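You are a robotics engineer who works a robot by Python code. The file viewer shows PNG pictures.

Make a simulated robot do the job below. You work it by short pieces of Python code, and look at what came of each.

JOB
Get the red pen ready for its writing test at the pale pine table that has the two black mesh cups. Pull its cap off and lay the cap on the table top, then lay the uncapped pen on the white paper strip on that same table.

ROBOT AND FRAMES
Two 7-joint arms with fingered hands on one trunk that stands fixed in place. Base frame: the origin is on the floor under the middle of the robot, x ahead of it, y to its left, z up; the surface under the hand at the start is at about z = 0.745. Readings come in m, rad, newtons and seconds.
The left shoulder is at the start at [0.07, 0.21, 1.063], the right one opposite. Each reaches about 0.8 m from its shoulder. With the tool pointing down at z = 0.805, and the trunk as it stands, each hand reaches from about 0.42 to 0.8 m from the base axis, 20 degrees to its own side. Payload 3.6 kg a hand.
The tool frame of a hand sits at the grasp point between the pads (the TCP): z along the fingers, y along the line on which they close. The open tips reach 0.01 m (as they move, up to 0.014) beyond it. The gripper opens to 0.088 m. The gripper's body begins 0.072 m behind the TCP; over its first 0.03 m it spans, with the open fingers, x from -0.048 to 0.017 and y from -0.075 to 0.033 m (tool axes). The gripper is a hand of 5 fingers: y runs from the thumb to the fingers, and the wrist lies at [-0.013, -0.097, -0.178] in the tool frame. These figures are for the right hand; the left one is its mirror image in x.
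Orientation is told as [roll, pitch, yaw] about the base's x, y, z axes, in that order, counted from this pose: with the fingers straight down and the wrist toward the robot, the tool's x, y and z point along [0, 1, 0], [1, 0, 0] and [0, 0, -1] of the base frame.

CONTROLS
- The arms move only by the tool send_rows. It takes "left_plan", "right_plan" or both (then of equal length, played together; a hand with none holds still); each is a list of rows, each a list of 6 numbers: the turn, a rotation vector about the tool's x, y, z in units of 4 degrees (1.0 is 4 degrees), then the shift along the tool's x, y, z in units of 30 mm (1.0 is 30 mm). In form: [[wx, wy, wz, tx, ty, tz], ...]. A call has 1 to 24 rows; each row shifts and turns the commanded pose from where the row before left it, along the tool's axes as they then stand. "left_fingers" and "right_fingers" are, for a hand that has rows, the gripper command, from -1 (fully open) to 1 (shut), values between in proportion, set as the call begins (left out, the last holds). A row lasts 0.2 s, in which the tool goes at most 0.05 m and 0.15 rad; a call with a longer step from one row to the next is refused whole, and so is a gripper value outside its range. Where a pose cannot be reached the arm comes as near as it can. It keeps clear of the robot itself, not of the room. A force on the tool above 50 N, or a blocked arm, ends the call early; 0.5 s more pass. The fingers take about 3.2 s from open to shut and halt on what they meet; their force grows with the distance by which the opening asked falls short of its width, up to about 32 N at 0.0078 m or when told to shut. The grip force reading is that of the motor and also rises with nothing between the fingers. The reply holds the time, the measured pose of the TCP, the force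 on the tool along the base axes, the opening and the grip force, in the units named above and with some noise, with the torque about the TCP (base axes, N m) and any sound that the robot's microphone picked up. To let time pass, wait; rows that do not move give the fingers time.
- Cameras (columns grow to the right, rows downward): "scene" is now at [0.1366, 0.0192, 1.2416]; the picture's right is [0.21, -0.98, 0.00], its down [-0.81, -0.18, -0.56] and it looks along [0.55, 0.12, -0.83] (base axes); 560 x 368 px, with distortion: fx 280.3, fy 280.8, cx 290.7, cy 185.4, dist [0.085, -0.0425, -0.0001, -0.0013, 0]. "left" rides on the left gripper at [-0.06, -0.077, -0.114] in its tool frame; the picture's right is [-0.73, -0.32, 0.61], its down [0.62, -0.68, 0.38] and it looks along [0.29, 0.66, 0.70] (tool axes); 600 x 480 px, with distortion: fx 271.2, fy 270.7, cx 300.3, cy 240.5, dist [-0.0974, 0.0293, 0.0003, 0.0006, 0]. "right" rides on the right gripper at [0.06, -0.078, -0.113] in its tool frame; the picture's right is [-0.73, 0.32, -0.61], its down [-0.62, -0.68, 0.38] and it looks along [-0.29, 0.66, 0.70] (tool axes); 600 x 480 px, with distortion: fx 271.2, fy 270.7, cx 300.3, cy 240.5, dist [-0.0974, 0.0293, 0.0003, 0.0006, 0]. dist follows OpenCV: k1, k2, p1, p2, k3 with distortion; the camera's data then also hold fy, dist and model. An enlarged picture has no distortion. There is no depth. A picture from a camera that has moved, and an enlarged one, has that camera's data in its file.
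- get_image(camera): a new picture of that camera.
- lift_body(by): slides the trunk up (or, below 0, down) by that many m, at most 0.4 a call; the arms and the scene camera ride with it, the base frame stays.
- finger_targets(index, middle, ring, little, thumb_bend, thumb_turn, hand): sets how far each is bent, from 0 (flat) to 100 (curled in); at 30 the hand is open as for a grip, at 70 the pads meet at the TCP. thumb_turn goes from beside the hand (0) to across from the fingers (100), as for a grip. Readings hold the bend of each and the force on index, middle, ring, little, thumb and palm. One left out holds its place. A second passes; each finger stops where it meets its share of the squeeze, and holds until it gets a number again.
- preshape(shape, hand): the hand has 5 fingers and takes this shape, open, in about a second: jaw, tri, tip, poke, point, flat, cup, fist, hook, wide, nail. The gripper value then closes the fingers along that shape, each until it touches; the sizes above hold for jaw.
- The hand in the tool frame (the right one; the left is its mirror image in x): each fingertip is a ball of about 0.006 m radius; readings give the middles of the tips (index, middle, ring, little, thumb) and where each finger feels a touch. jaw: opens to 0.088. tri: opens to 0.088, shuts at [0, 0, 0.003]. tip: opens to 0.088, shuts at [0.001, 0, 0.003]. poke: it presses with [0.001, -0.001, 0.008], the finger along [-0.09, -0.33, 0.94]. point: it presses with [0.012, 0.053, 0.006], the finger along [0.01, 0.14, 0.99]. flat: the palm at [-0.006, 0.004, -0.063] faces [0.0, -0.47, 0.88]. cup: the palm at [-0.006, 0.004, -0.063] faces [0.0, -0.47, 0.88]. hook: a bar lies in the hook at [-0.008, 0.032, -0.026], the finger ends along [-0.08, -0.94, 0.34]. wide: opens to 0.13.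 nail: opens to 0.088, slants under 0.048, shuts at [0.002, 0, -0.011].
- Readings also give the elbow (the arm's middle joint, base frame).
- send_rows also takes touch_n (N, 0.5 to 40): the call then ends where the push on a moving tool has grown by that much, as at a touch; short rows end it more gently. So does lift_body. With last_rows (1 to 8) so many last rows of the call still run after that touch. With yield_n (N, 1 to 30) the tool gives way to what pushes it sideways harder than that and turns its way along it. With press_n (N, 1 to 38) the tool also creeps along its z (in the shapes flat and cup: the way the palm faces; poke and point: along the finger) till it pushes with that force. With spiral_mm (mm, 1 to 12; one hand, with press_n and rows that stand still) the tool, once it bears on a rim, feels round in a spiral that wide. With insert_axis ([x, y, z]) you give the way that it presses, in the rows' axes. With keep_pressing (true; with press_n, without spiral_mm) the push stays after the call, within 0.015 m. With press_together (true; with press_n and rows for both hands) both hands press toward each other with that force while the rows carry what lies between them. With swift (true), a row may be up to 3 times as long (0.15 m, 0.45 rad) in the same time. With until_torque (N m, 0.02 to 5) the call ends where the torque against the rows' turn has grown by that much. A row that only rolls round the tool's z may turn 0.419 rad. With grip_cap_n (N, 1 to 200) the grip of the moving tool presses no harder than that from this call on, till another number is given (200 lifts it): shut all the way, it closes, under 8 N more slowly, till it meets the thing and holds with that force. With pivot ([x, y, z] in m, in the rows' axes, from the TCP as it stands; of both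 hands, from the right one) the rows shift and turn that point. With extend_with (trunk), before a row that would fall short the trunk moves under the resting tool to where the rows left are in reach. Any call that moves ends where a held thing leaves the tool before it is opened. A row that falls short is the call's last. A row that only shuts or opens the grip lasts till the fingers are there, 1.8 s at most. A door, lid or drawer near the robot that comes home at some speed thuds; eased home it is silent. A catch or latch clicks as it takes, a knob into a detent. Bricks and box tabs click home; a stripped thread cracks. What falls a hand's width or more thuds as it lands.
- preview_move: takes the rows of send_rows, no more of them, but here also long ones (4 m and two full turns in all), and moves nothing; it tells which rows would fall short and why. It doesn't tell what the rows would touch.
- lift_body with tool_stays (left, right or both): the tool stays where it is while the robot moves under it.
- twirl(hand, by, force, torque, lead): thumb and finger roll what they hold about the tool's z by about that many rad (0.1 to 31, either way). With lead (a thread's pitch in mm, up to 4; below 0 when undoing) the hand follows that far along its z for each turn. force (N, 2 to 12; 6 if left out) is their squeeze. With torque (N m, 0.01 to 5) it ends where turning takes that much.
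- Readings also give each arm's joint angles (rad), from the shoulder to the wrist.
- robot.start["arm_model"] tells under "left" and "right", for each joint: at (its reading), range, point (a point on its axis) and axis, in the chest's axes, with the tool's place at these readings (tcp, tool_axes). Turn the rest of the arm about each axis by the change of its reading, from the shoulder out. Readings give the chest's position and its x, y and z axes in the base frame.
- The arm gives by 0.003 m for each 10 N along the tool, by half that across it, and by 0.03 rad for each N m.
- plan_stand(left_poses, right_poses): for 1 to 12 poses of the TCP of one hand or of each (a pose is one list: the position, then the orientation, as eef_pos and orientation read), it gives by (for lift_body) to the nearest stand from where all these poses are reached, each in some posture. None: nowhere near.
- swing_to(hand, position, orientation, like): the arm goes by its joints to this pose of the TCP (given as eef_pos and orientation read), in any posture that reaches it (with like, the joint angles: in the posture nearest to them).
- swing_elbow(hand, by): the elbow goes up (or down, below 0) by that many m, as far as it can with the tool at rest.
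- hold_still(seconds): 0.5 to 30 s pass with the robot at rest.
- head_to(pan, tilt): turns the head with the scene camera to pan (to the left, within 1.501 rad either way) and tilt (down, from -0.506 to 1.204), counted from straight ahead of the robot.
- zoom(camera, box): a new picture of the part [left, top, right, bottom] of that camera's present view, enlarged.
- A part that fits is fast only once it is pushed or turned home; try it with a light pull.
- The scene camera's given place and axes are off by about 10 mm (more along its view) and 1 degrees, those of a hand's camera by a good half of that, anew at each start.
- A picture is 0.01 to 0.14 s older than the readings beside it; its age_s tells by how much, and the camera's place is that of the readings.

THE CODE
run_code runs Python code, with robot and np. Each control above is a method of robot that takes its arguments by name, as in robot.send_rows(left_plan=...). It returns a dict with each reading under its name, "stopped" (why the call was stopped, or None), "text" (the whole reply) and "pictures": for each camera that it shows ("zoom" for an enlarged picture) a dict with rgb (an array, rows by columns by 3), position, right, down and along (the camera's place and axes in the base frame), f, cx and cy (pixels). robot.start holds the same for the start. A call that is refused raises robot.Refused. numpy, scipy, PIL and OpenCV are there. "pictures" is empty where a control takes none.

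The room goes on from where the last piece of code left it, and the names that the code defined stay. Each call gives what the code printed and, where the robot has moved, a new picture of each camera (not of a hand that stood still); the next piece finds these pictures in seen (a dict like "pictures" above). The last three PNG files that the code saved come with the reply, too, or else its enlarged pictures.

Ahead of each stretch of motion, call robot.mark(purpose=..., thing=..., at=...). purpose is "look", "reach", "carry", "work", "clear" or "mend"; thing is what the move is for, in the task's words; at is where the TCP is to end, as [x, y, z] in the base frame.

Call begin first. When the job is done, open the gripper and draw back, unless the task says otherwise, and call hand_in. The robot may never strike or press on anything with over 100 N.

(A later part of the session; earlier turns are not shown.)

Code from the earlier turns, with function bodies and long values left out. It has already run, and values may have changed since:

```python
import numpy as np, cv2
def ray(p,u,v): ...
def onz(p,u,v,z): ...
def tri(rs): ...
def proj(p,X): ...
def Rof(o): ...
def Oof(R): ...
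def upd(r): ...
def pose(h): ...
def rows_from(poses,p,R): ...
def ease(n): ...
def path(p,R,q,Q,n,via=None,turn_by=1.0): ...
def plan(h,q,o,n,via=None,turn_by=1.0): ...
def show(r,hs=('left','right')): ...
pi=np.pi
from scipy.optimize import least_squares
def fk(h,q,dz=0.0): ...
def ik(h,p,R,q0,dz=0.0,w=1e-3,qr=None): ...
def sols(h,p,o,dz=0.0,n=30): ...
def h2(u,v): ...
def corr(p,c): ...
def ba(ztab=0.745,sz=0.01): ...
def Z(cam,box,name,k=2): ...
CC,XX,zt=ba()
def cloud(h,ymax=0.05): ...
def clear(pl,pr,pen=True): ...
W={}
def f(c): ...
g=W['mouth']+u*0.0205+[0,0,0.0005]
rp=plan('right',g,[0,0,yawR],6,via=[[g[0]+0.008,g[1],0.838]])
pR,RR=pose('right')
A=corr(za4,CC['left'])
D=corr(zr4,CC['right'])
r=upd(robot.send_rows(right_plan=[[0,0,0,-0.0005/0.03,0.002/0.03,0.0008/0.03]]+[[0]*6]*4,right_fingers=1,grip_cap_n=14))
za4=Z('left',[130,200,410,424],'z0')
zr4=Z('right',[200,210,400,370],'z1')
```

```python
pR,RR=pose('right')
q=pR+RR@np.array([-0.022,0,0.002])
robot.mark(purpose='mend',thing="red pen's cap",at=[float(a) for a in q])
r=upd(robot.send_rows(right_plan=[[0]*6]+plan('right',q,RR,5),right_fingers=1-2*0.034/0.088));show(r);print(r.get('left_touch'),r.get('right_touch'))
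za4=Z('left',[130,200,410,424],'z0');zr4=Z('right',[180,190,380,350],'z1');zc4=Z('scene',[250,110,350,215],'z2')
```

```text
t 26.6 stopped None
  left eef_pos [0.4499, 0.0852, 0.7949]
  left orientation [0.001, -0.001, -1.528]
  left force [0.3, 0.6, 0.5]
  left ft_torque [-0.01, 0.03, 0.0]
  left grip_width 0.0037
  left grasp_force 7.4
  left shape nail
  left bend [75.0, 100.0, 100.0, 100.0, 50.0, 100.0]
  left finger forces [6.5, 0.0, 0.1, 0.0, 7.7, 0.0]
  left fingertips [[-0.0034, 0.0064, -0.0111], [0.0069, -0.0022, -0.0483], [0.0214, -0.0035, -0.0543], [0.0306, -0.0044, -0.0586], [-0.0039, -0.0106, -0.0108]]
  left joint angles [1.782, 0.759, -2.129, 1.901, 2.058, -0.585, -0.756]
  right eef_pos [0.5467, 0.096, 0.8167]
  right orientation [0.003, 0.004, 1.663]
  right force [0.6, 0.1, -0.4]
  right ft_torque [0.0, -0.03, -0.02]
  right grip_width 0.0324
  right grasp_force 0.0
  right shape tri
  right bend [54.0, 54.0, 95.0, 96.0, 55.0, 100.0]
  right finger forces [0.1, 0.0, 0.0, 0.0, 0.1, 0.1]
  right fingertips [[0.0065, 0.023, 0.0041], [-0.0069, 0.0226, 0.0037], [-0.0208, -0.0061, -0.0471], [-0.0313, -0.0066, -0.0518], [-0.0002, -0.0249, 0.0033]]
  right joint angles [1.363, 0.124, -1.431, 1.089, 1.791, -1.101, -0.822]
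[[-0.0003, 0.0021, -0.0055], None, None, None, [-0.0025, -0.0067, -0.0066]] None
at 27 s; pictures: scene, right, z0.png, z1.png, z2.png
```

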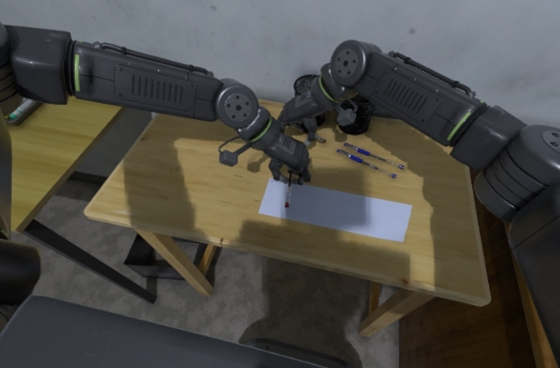

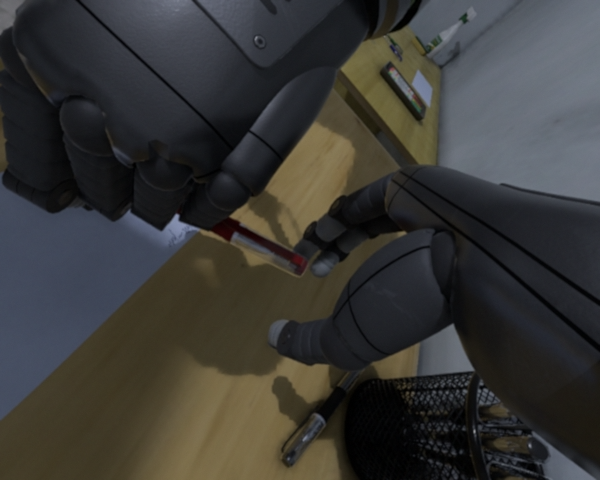

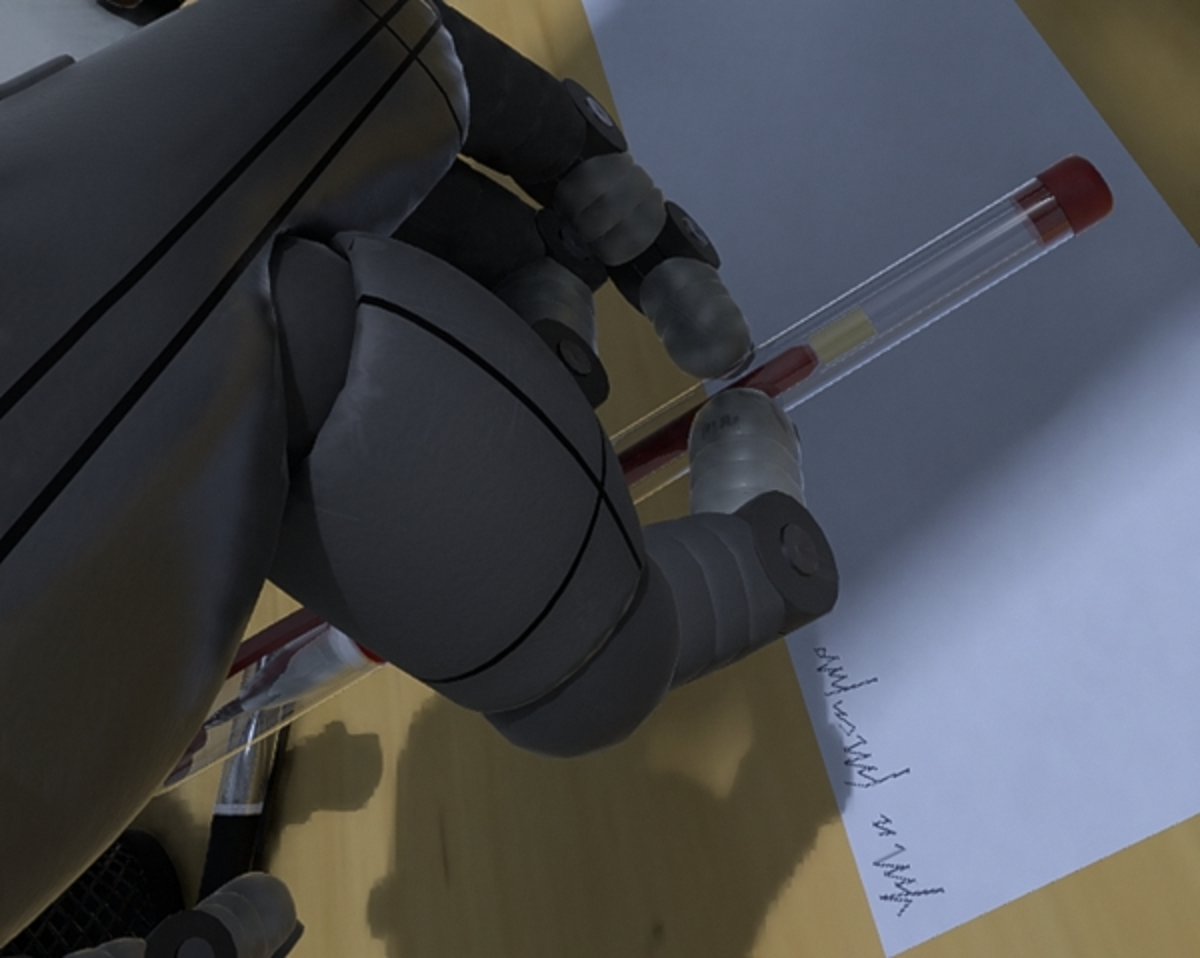

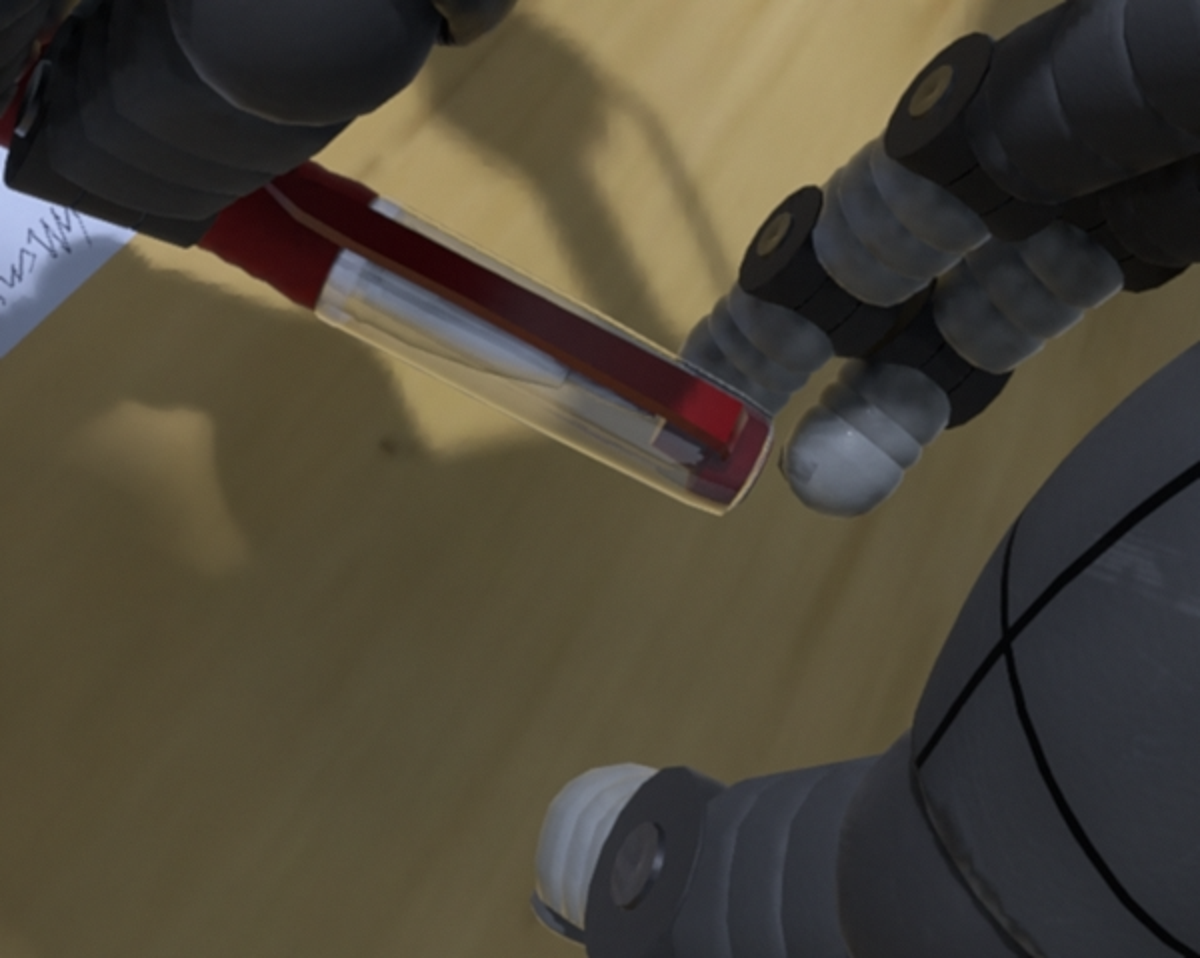

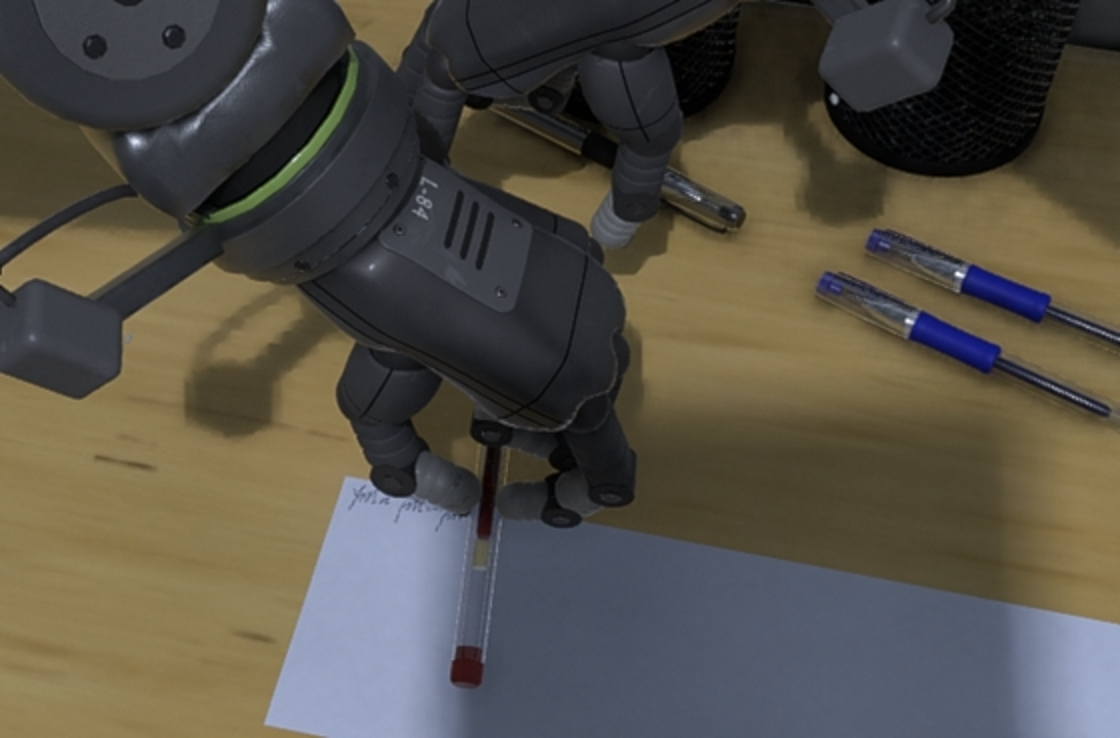

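```python
pL,RL=pose('left');pR,RR=pose('right')
A=corr(za4,CC['left']);D=corr(zr4,CC['right']);B=corr(zc4,CC['scene'])
SS={'tail':0,'ink':0.0405,'mouth':0.1115,'cone':0.1312,'capend':0.147}
def penfit(ob,x0):
    def f(x):
        u=np.array([np.cos(x[3])*np.cos(x[4]),np.sin(x[3])*np.cos(x[4]),np.sin(x[4])])
        out=[]
        for n,c,uv in ob:
            o,d=ray(c,*h2(*uv));out+=list(np.cross(x[:3]+u*SS[n]-o,d))
        return np.array(out)
    s=least_squares(f,x0);x=s.x
    u=np.array([np.cos(x[3])*np.cos(x[4]),np.sin(x[3])*np.cos(x[4]),np.sin(x[4])])
    print('tail',x[:3],'yaw,pitch',np.degrees(x[3:]),'res',np.linalg.norm(s.fun.reshape(-1,3),axis=1));return x[:3],u
t0,u=penfit([('tail',A,(1075,194)),('ink',A,(815,357)),('tail',B,(466,671)),('ink',B,(483,536)),('mouth',A,(358,637)),('cone',A,(240,702)),('mouth',D,(347,254)),('cone',D,(567,378)),('capend',D,(748,468))],np.r_[W['tail'],0,0.2])
for n,sv in [('pinch',0.0535)]+list(SS.items()): print(n,t0+u*sv,'L',RL.T@(t0+u*sv-pL),'R',RR.T@(t0+u*sv-pR))
z=Z('left',[275,265,335,315],'z0');z=Z('scene',[272,165,312,195],'z1')
```

```text
tail [0.3978 0.0822 0.7881] yaw,pitch [ 6.203  16.5127] res [0.0008 0.0005 0.0009 0.0009 0.0003 0.0012 0.0006 0.0008 0.0015]
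pinch [0.4488 0.0877 0.8033] L [-0.001  -0.0026 -0.0084] R [0.0982 0.0008 0.0137]
tail [0.3978 0.0822 0.7881] L [-0.0522  0.0008  0.0067] R [0.1494 0.0001 0.029 ]
ink [0.4364 0.0864 0.7996] L [-0.0134 -0.0018 -0.0047] R [0.1106 0.0006 0.0174]
mouth [0.5041 0.0937 0.8198] L [ 0.0545 -0.0062 -0.0249] R [ 0.0426  0.0017 -0.003 ]
cone [0.5229 0.0958 0.8254] L [ 0.0734 -0.0074 -0.0304] R [ 0.0238  0.0019 -0.0087]
capend [0.5379 0.0974 0.8299] L [ 0.0885 -0.0084 -0.0349] R [ 0.0086  0.0022 -0.0132]
at 27 s; pictures: z0.png, z1.png
```

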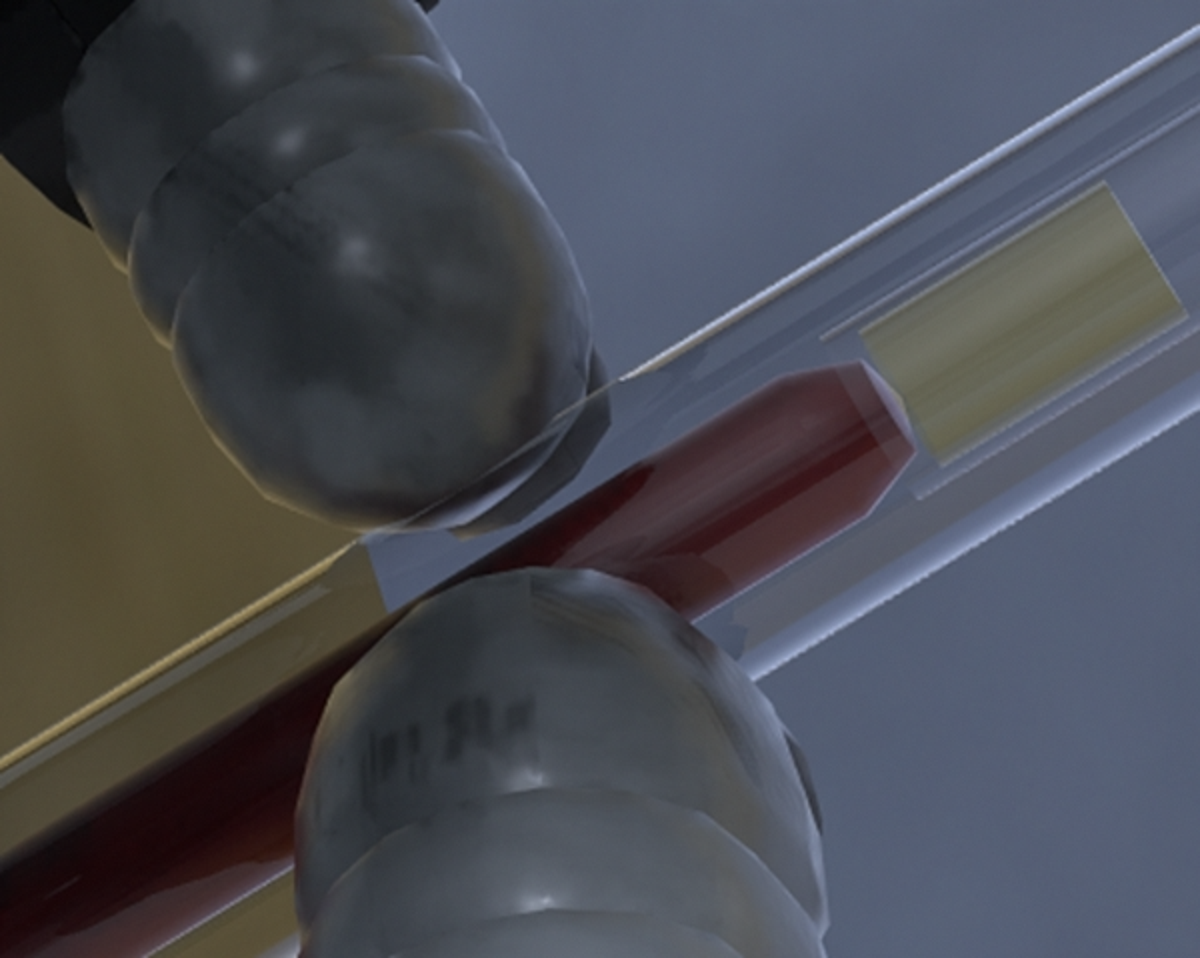

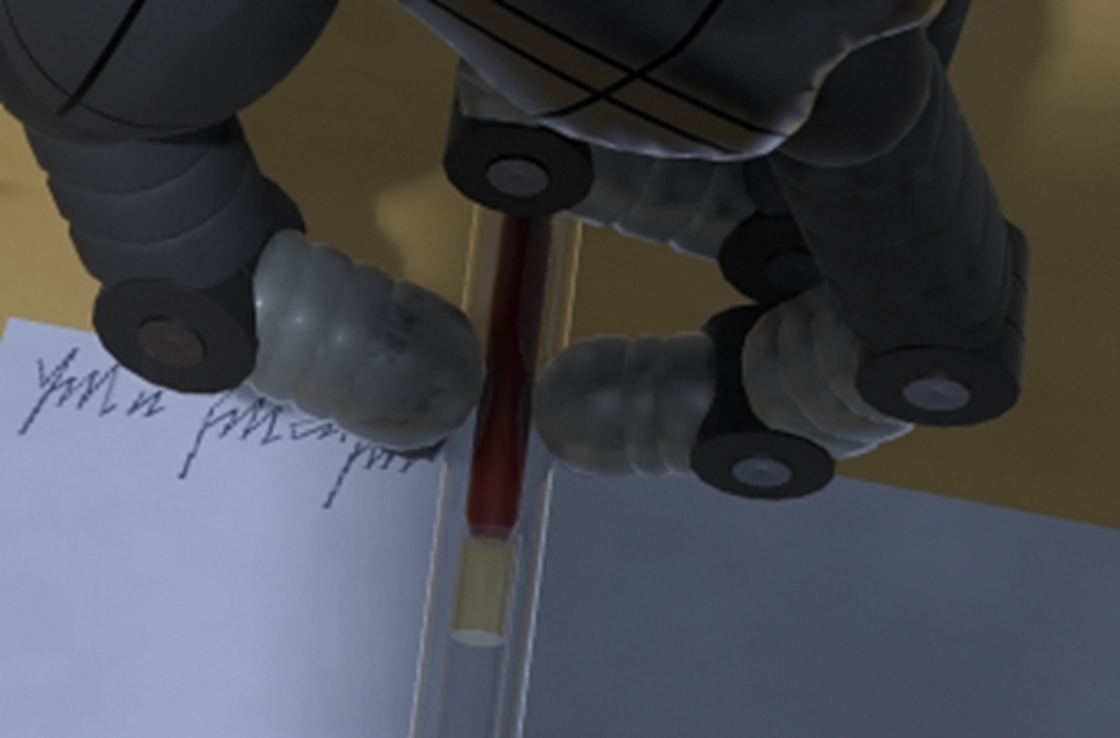

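```python
robot.mark(purpose='mend',thing="red pen's cap",at=[0.5243,0.097,0.817])
r=upd(robot.preshape(shape='nail',hand='right'));show(r);print(r.get('left_touch'),r.get('right_touch'))
za4=Z('left',[130,200,410,424],'z0');zr4=Z('right',[180,190,380,350],'z1');zc4=Z('scene',[250,110,350,215],'z2')
```

```text
t 27.5 stopped None
  left eef_pos [0.4499, 0.0853, 0.7949]
  left orientation [0.001, -0.001, -1.528]
  left force [-0.2, 0.1, 0.2]
  left ft_torque [-0.01, -0.01, 0.04]
  left grip_width 0.0037
  left grasp_force 8.2
  left shape nail
  left bend [75.0, 100.0, 100.0, 100.0, 50.0, 100.0]
  left finger forces [6.5, 0.0, 0.1, 0.0, 7.7, 0.0]
  left fingertips [[-0.0034, 0.0064, -0.0111], [0.0069, -0.0022, -0.0483], [0.0214, -0.0035, -0.0543], [0.0306, -0.0044, -0.0586], [-0.0039, -0.0106, -0.0108]]
  left joint angles [1.78, 0.761, -2.129, 1.901, 2.058, -0.585, -0.756]
  right eef_pos [0.5468, 0.0962, 0.8167]
  right orientation [0.002, 0.004, 1.661]
  right force [-0.1, -0.1, 0.1]
  right ft_torque [-0.01, 0.02, 0.02]
  right grip_width 0.0832
  right grasp_force 0.1
  right shape nail
  right bend [30.0, 92.0, 95.0, 96.0, 33.0, 98.0]
  right finger forces [0.0, 0.0, 0.0, 0.0, 0.1, 0.0]
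  right fingertips [[0.0016, 0.0491, 0.0028], [-0.0081, -0.0036, -0.0379], [-0.0208, -0.0061, -0.0471], [-0.0313, -0.0066, -0.0518], [0.001, -0.0506, 0.0012]]
  right joint angles [1.363, 0.124, -1.431, 1.089, 1.789, -1.101, -0.822]
[[-0.0012, 0.0026, -0.0063], None, None, None, [-0.0015, -0.0071, -0.007]] None
at 28 s; pictures: scene, right, z0.png, z1.png, z2.png
```

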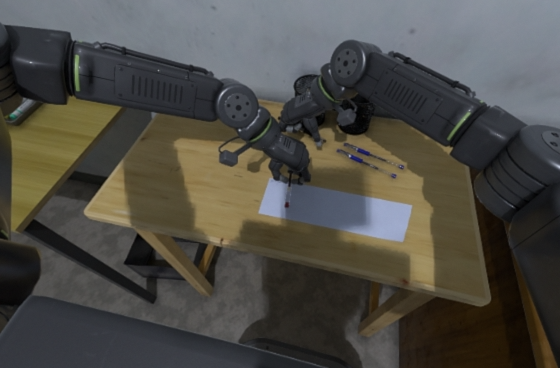

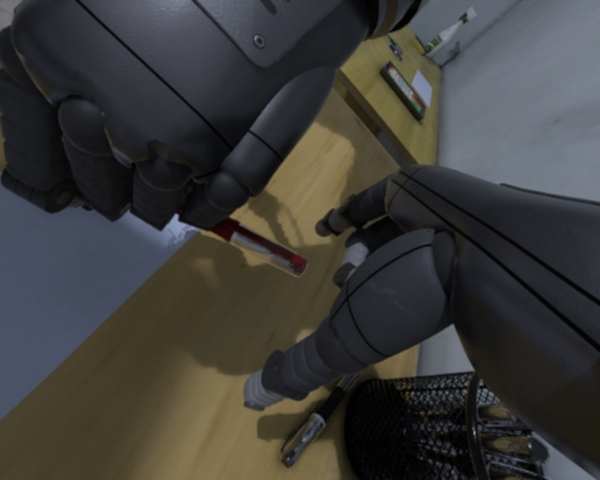

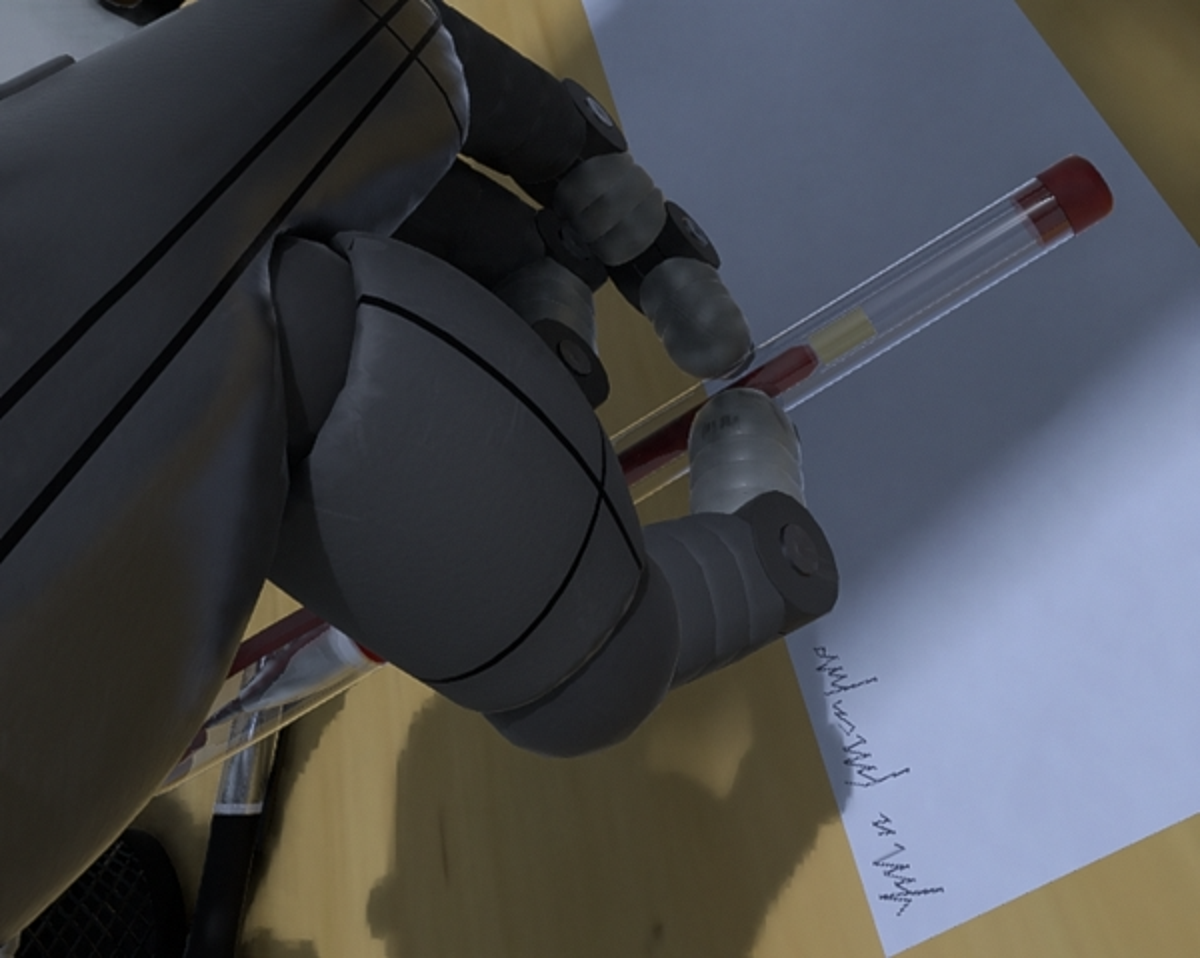

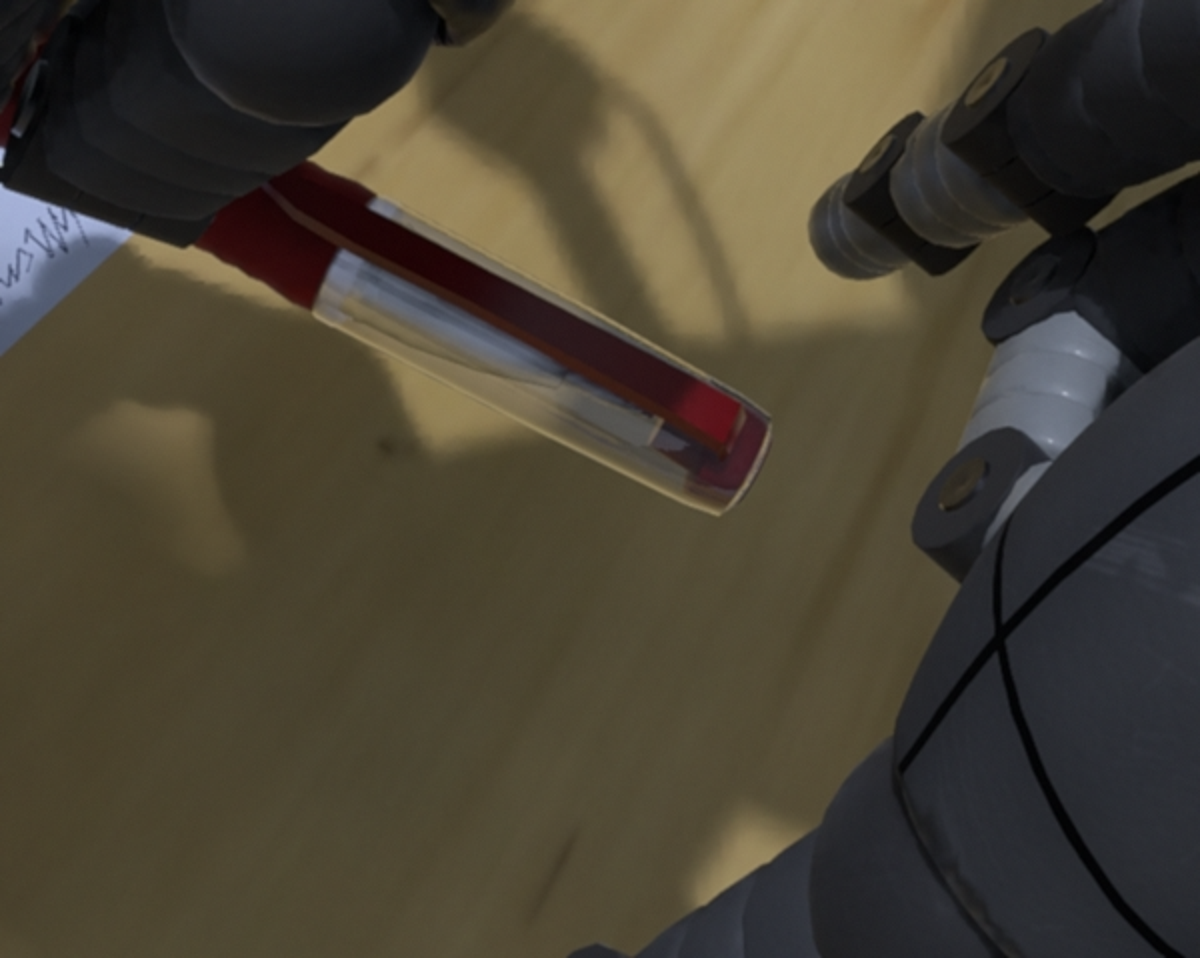

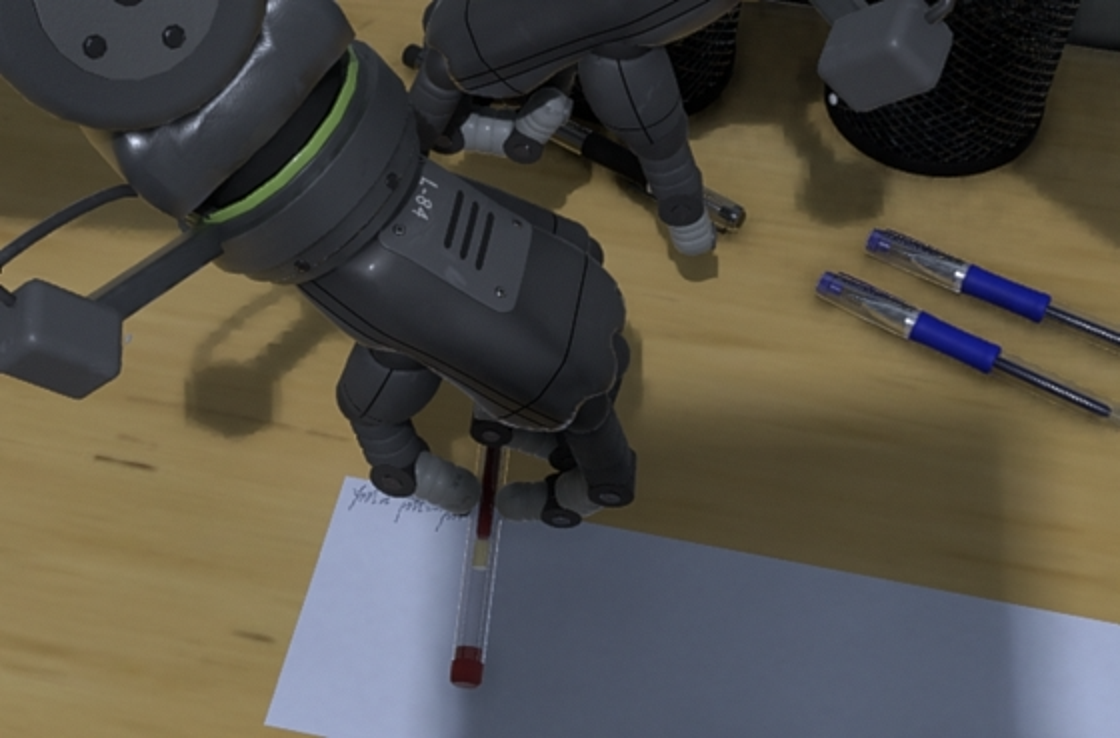

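```python
yawR=pi/2+np.arctan2(u[1],u[0]);Q=Rof([0,0,yawR])
g=t0+u*0.128-Q@np.array([0.0025,-0.001,-0.0085]);print(g)
robot.mark(purpose='reach',thing="red pen's cap",at=[float(a) for a in g])
r=upd(robot.send_rows(right_plan=plan('right',g,Q,10),right_fingers=1-2*0.021/0.088));show(r);print(r.get('left_touch'),r.get('right_touch'))
za4=Z('left',[140,320,280,432],'z0');zr4=Z('right',[220,215,380,343],'z1')
```

```text
[0.5222 0.0967 0.816 ]
t 30.0 stopped None
  left eef_pos [0.4498, 0.0852, 0.7949]
  left orientation [0.001, -0.001, -1.528]
  left force [-0.3, -0.1, 0.6]
  left ft_torque [0.01, 0.0, 0.0]
  left grip_width 0.0025
  left grasp_force 8.2
  left shape nail
  left bend [75.0, 100.0, 100.0, 100.0, 50.0, 100.0]
  left finger forces [6.1, 0.1, 0.0, 0.0, 7.4, 0.0]
  left fingertips [[-0.0034, 0.0058, -0.0112], [0.0069, -0.0022, -0.0483], [0.0214, -0.0035, -0.0543], [0.0306, -0.0044, -0.0586], [-0.0022, -0.0101, -0.011]]
  left joint angles [1.78, 0.761, -2.129, 1.901, 2.058, -0.585, -0.757]
  right eef_pos [0.5215, 0.0972, 0.8163]
  right orientation [0.002, 0.003, 1.678]
  right force [0.5, -0.5, -0.6]
  right ft_torque [-0.03, 0.01, 0.01]
  right grip_width 0.0215
  right grasp_force 0.1
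  right shape nail
  right bend [71.0, 93.0, 95.0, 96.0, 50.0, 100.0]
  right finger forces [0.1, 0.0, 0.1, 0.0, 0.0, 0.0]
  right fingertips [[0.0027, 0.0166, -0.0108], [-0.0075, -0.0033, -0.0388], [-0.0207, -0.0062, -0.0464], [-0.03, -0.0066, -0.053], [0.0016, -0.0174, -0.0116]]
  right joint angles [1.353, 0.178, -1.445, 1.237, 1.752, -1.075, -0.737]
[[-0.0011, 0.0021, -0.006], None, None, None, [-0.0022, -0.0063, -0.006]] None
at 30 s; pictures: scene, right, z0.png, z1.png
```

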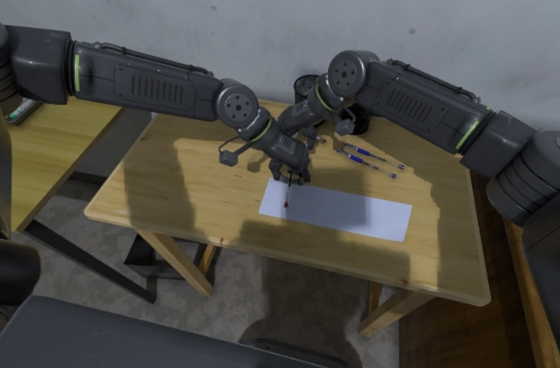

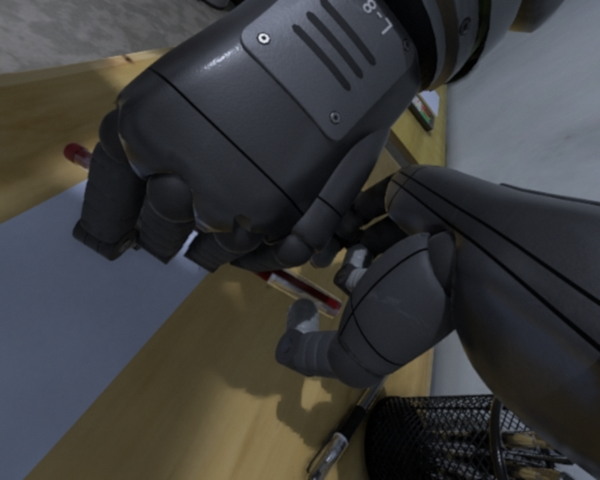

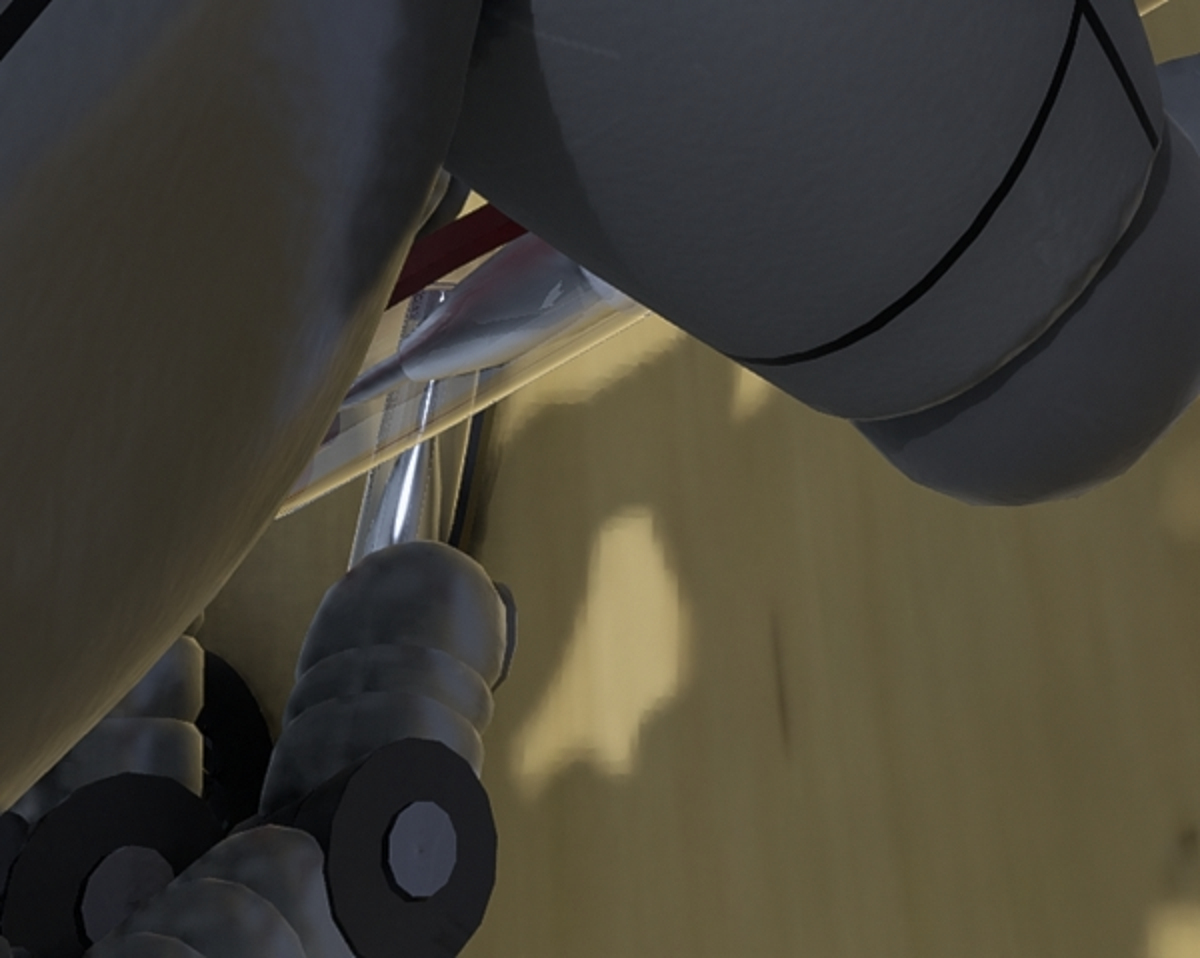

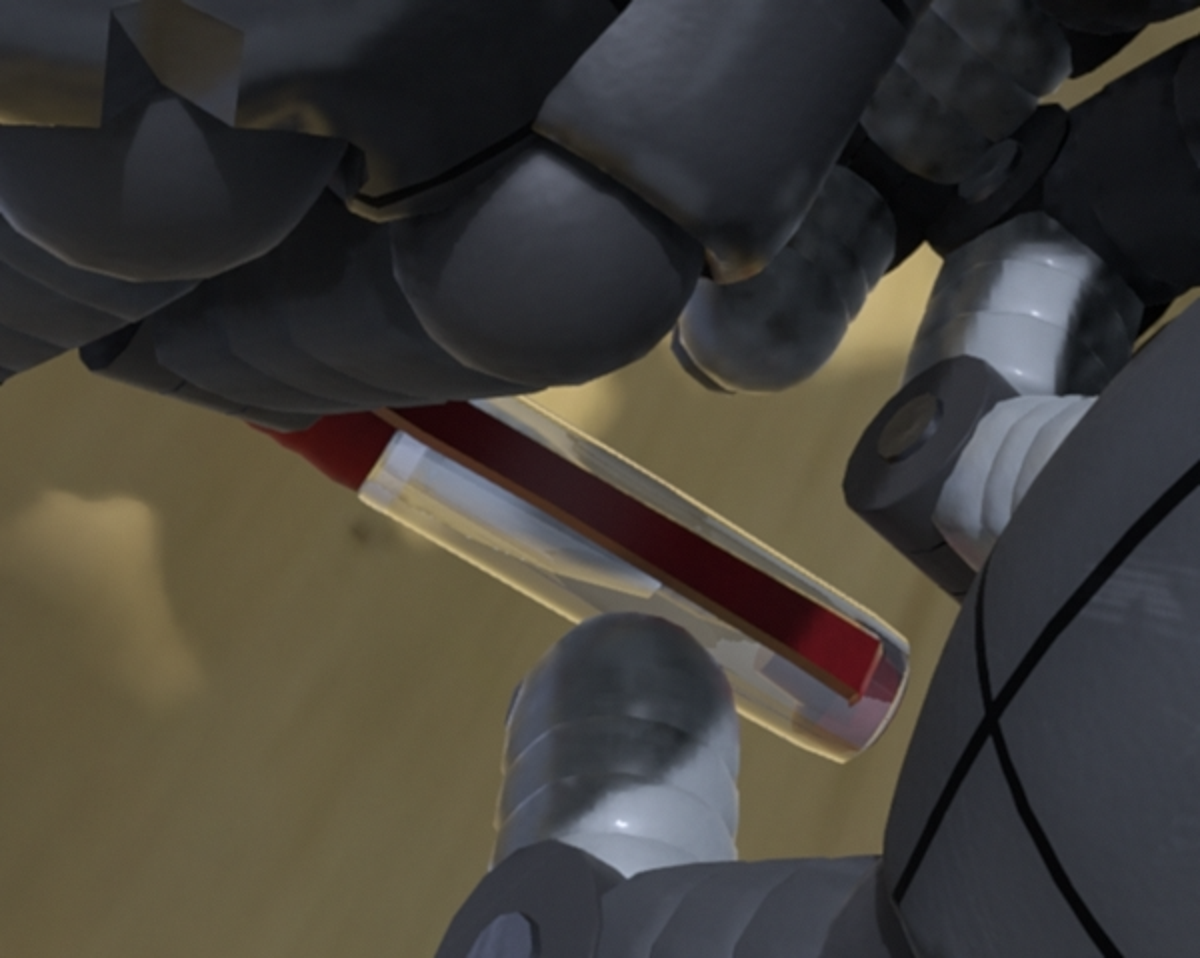

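```python
pL,RL=pose('left');pR,RR=pose('right')
A=corr(za4,CC['left']);D=corr(zr4,CC['right'])
for n,a,b in [('cone tip',(403,367),(660,585)),('index',(413,632),(764,312))]:
    x,e=tri([ray(A,*h2(*a)),ray(D,*h2(*b))]);print(n,x,RR.T@(x-pR),e)
zp=Z('left',[275,265,335,315],'z0');za5=Z('left',[130,200,410,424],'z1');zc4=Z('scene',[250,110,350,215],'z2')
```

```text
cone tip [0.5231 0.0924 0.8237] [-0.0011 -0.005  -0.0074] [np.float64(0.0003907307185631277), np.float64(0.00039073071856324964)]
index [0.5179 0.1121 0.8275] [ 0.002   0.0151 -0.0112] [np.float64(0.001349689903226898), np.float64(0.0013496899032267894)]
at 30 s; pictures: z0.png, z1.png, z2.png
```

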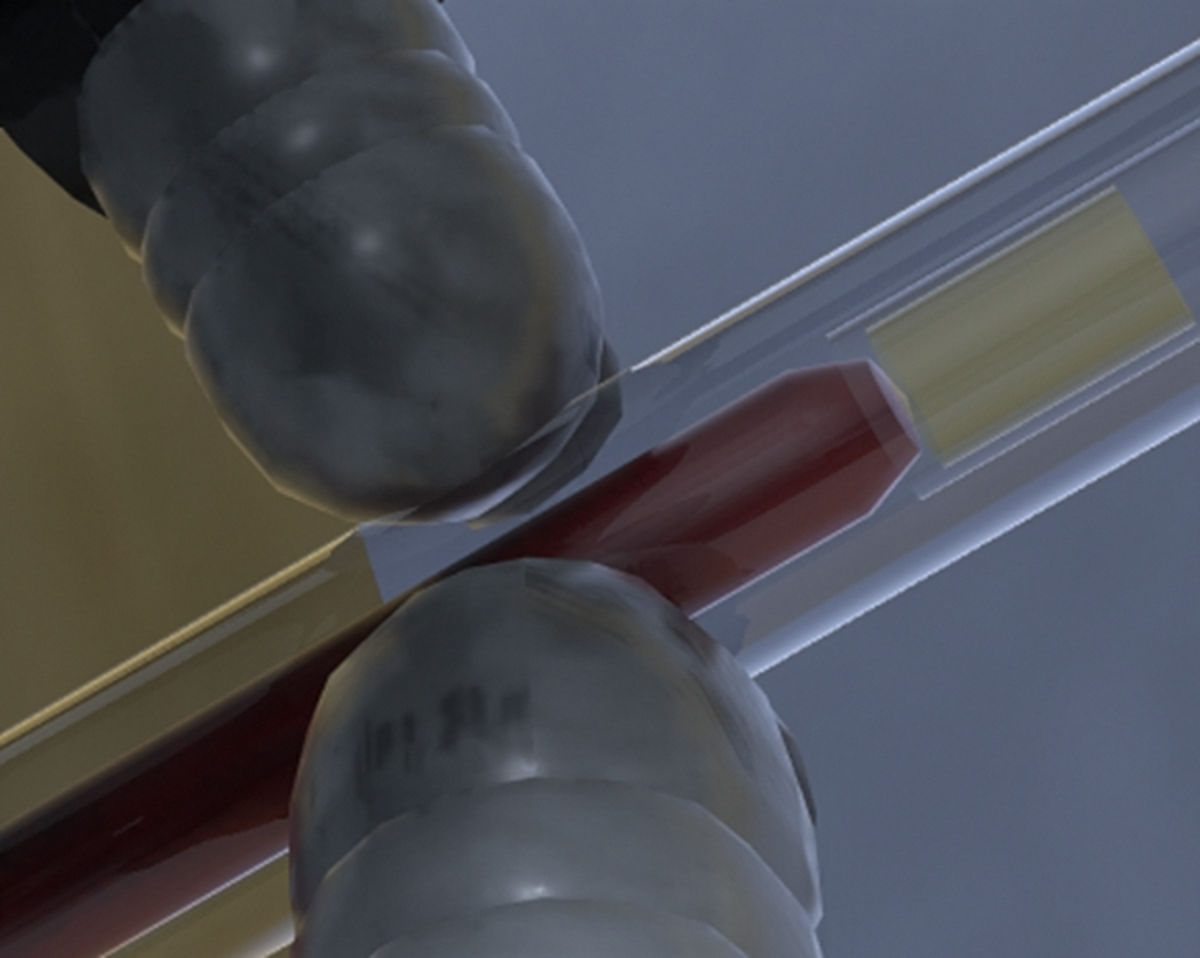

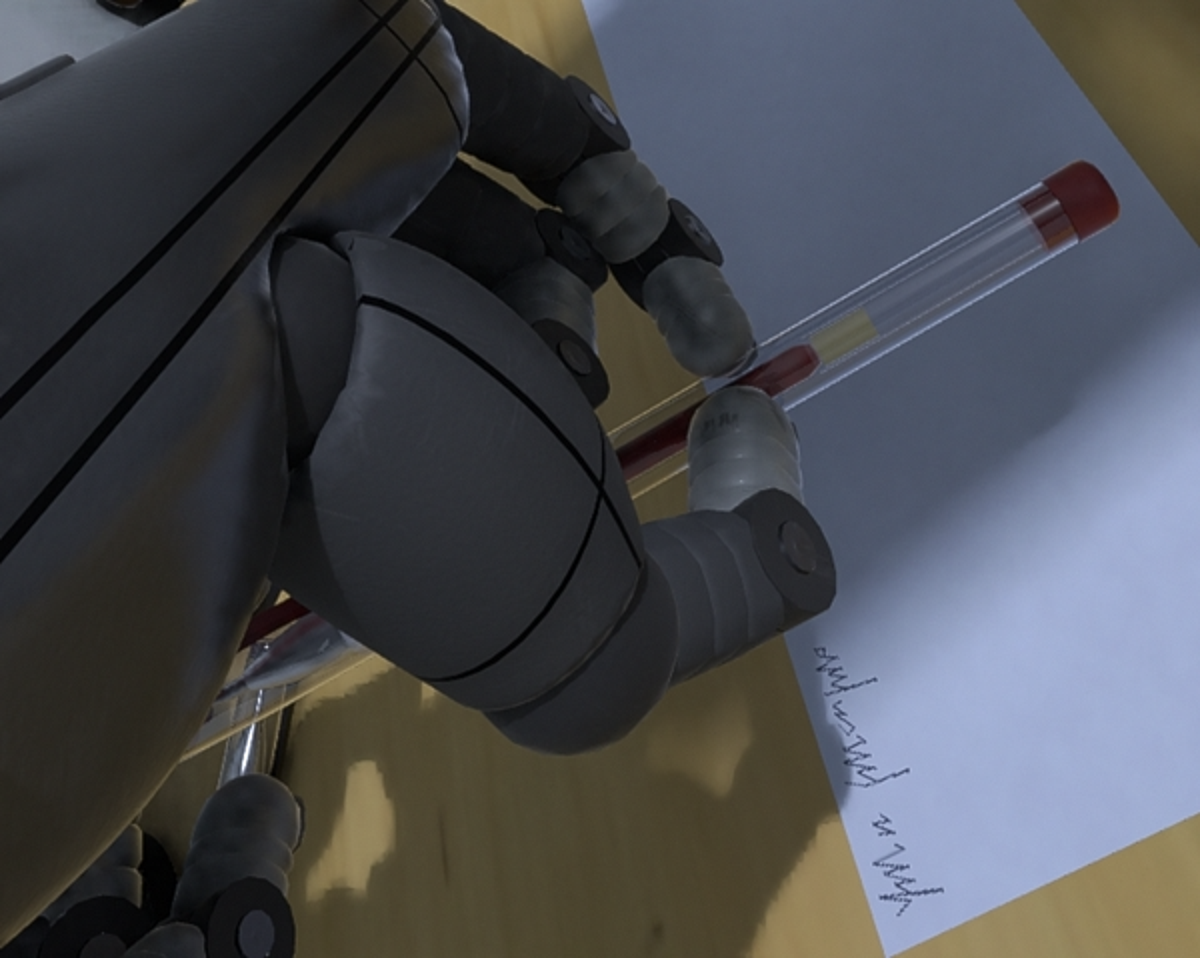

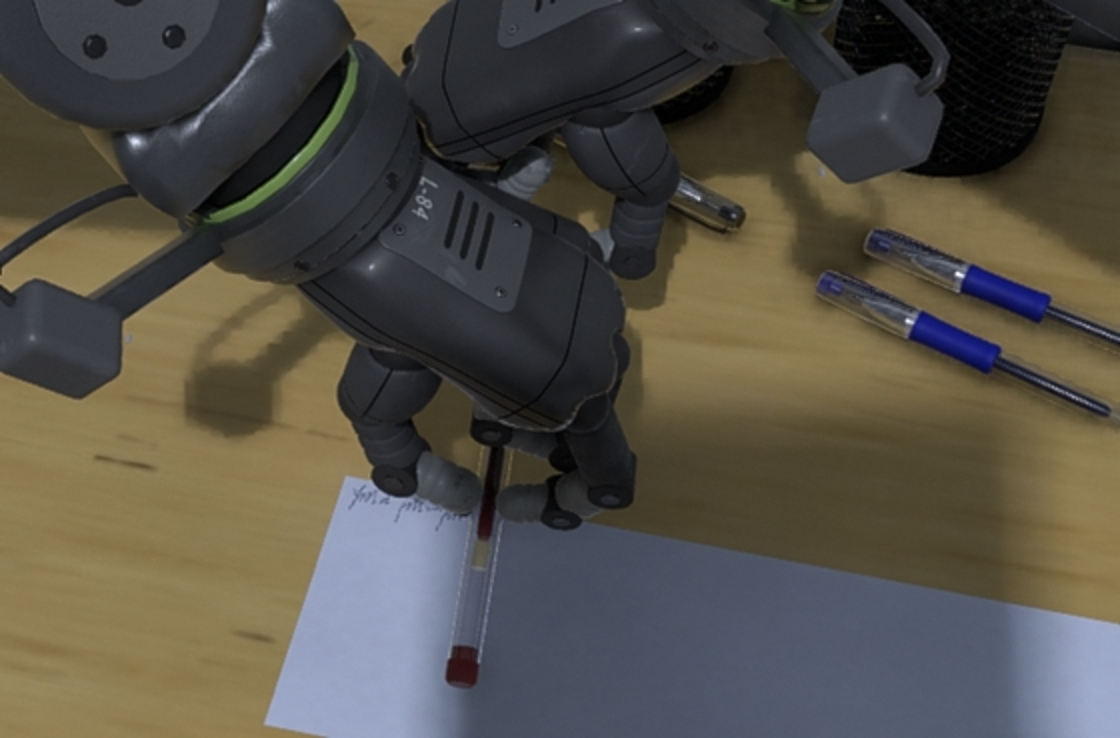

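```python
robot.mark(purpose='reach',thing="red pen's cap",at=[0.522,0.0947,0.8143])
r=upd(robot.send_rows(right_plan=[[0,0,0,0,-0.0025/0.03,0.002/0.03]]+[[0]*6]*4,right_fingers=1,grip_cap_n=6));show(r);print(r.get('left_touch'),r.get('right_touch'))
za4=Z('left',[140,320,280,432],'z0');zr4=Z('right',[220,215,380,343],'z1');za5=Z('left',[130,200,410,424],'z2')
```

```text
t 31.5 stopped None
  left eef_pos [0.4497, 0.0852, 0.7948]
  left orientation [0.001, -0.001, -1.528]
  left force [-0.1, 0.4, -0.3]
  left ft_torque [0.0, 0.01, 0.04]
  left grip_width 0.0024
  left grasp_force 8.1
  left shape nail
  left bend [75.0, 100.0, 100.0, 100.0, 50.0, 100.0]
  left finger forces [6.1, 0.0, 0.0, 0.0, 7.2, 0.0]
  left fingertips [[-0.0034, 0.0058, -0.0112], [0.0069, -0.0022, -0.0483], [0.0214, -0.0035, -0.0543], [0.0306, -0.0044, -0.0586], [-0.0022, -0.0101, -0.011]]
  left joint angles [1.78, 0.761, -2.129, 1.901, 2.058, -0.585, -0.756]
  right eef_pos [0.5221, 0.0952, 0.8136]
  right orientation [0.002, 0.003, 1.678]
  right force [0.4, -0.1, 0.0]
  right ft_torque [-0.02, -0.03, -0.02]
  right grip_width 0.0039
  right grasp_force 6.2
  right shape nail
  right bend [74.0, 97.0, 98.0, 99.0, 50.0, 100.0]
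  right finger forces [4.9, 0.0, 0.0, 0.1, 4.9, 0.0]
  right fingertips [[0.0032, 0.0072, -0.0094], [-0.0066, -0.0034, -0.0448], [-0.0201, -0.006, -0.0498], [-0.0301, -0.0073, -0.055], [0.0018, -0.0108, -0.0112]]
  right joint angles [1.349, 0.182, -1.443, 1.236, 1.752, -1.075, -0.744]
[[-0.0008, 0.0015, -0.0057], None, None, None, [-0.002, -0.0063, -0.0075]] [[0.0022, 0.0034, -0.0071], None, None, None, [0.0009, -0.0055, -0.0076]]
at 32 s; pictures: scene, right, z0.png, z1.png, z2.png
```

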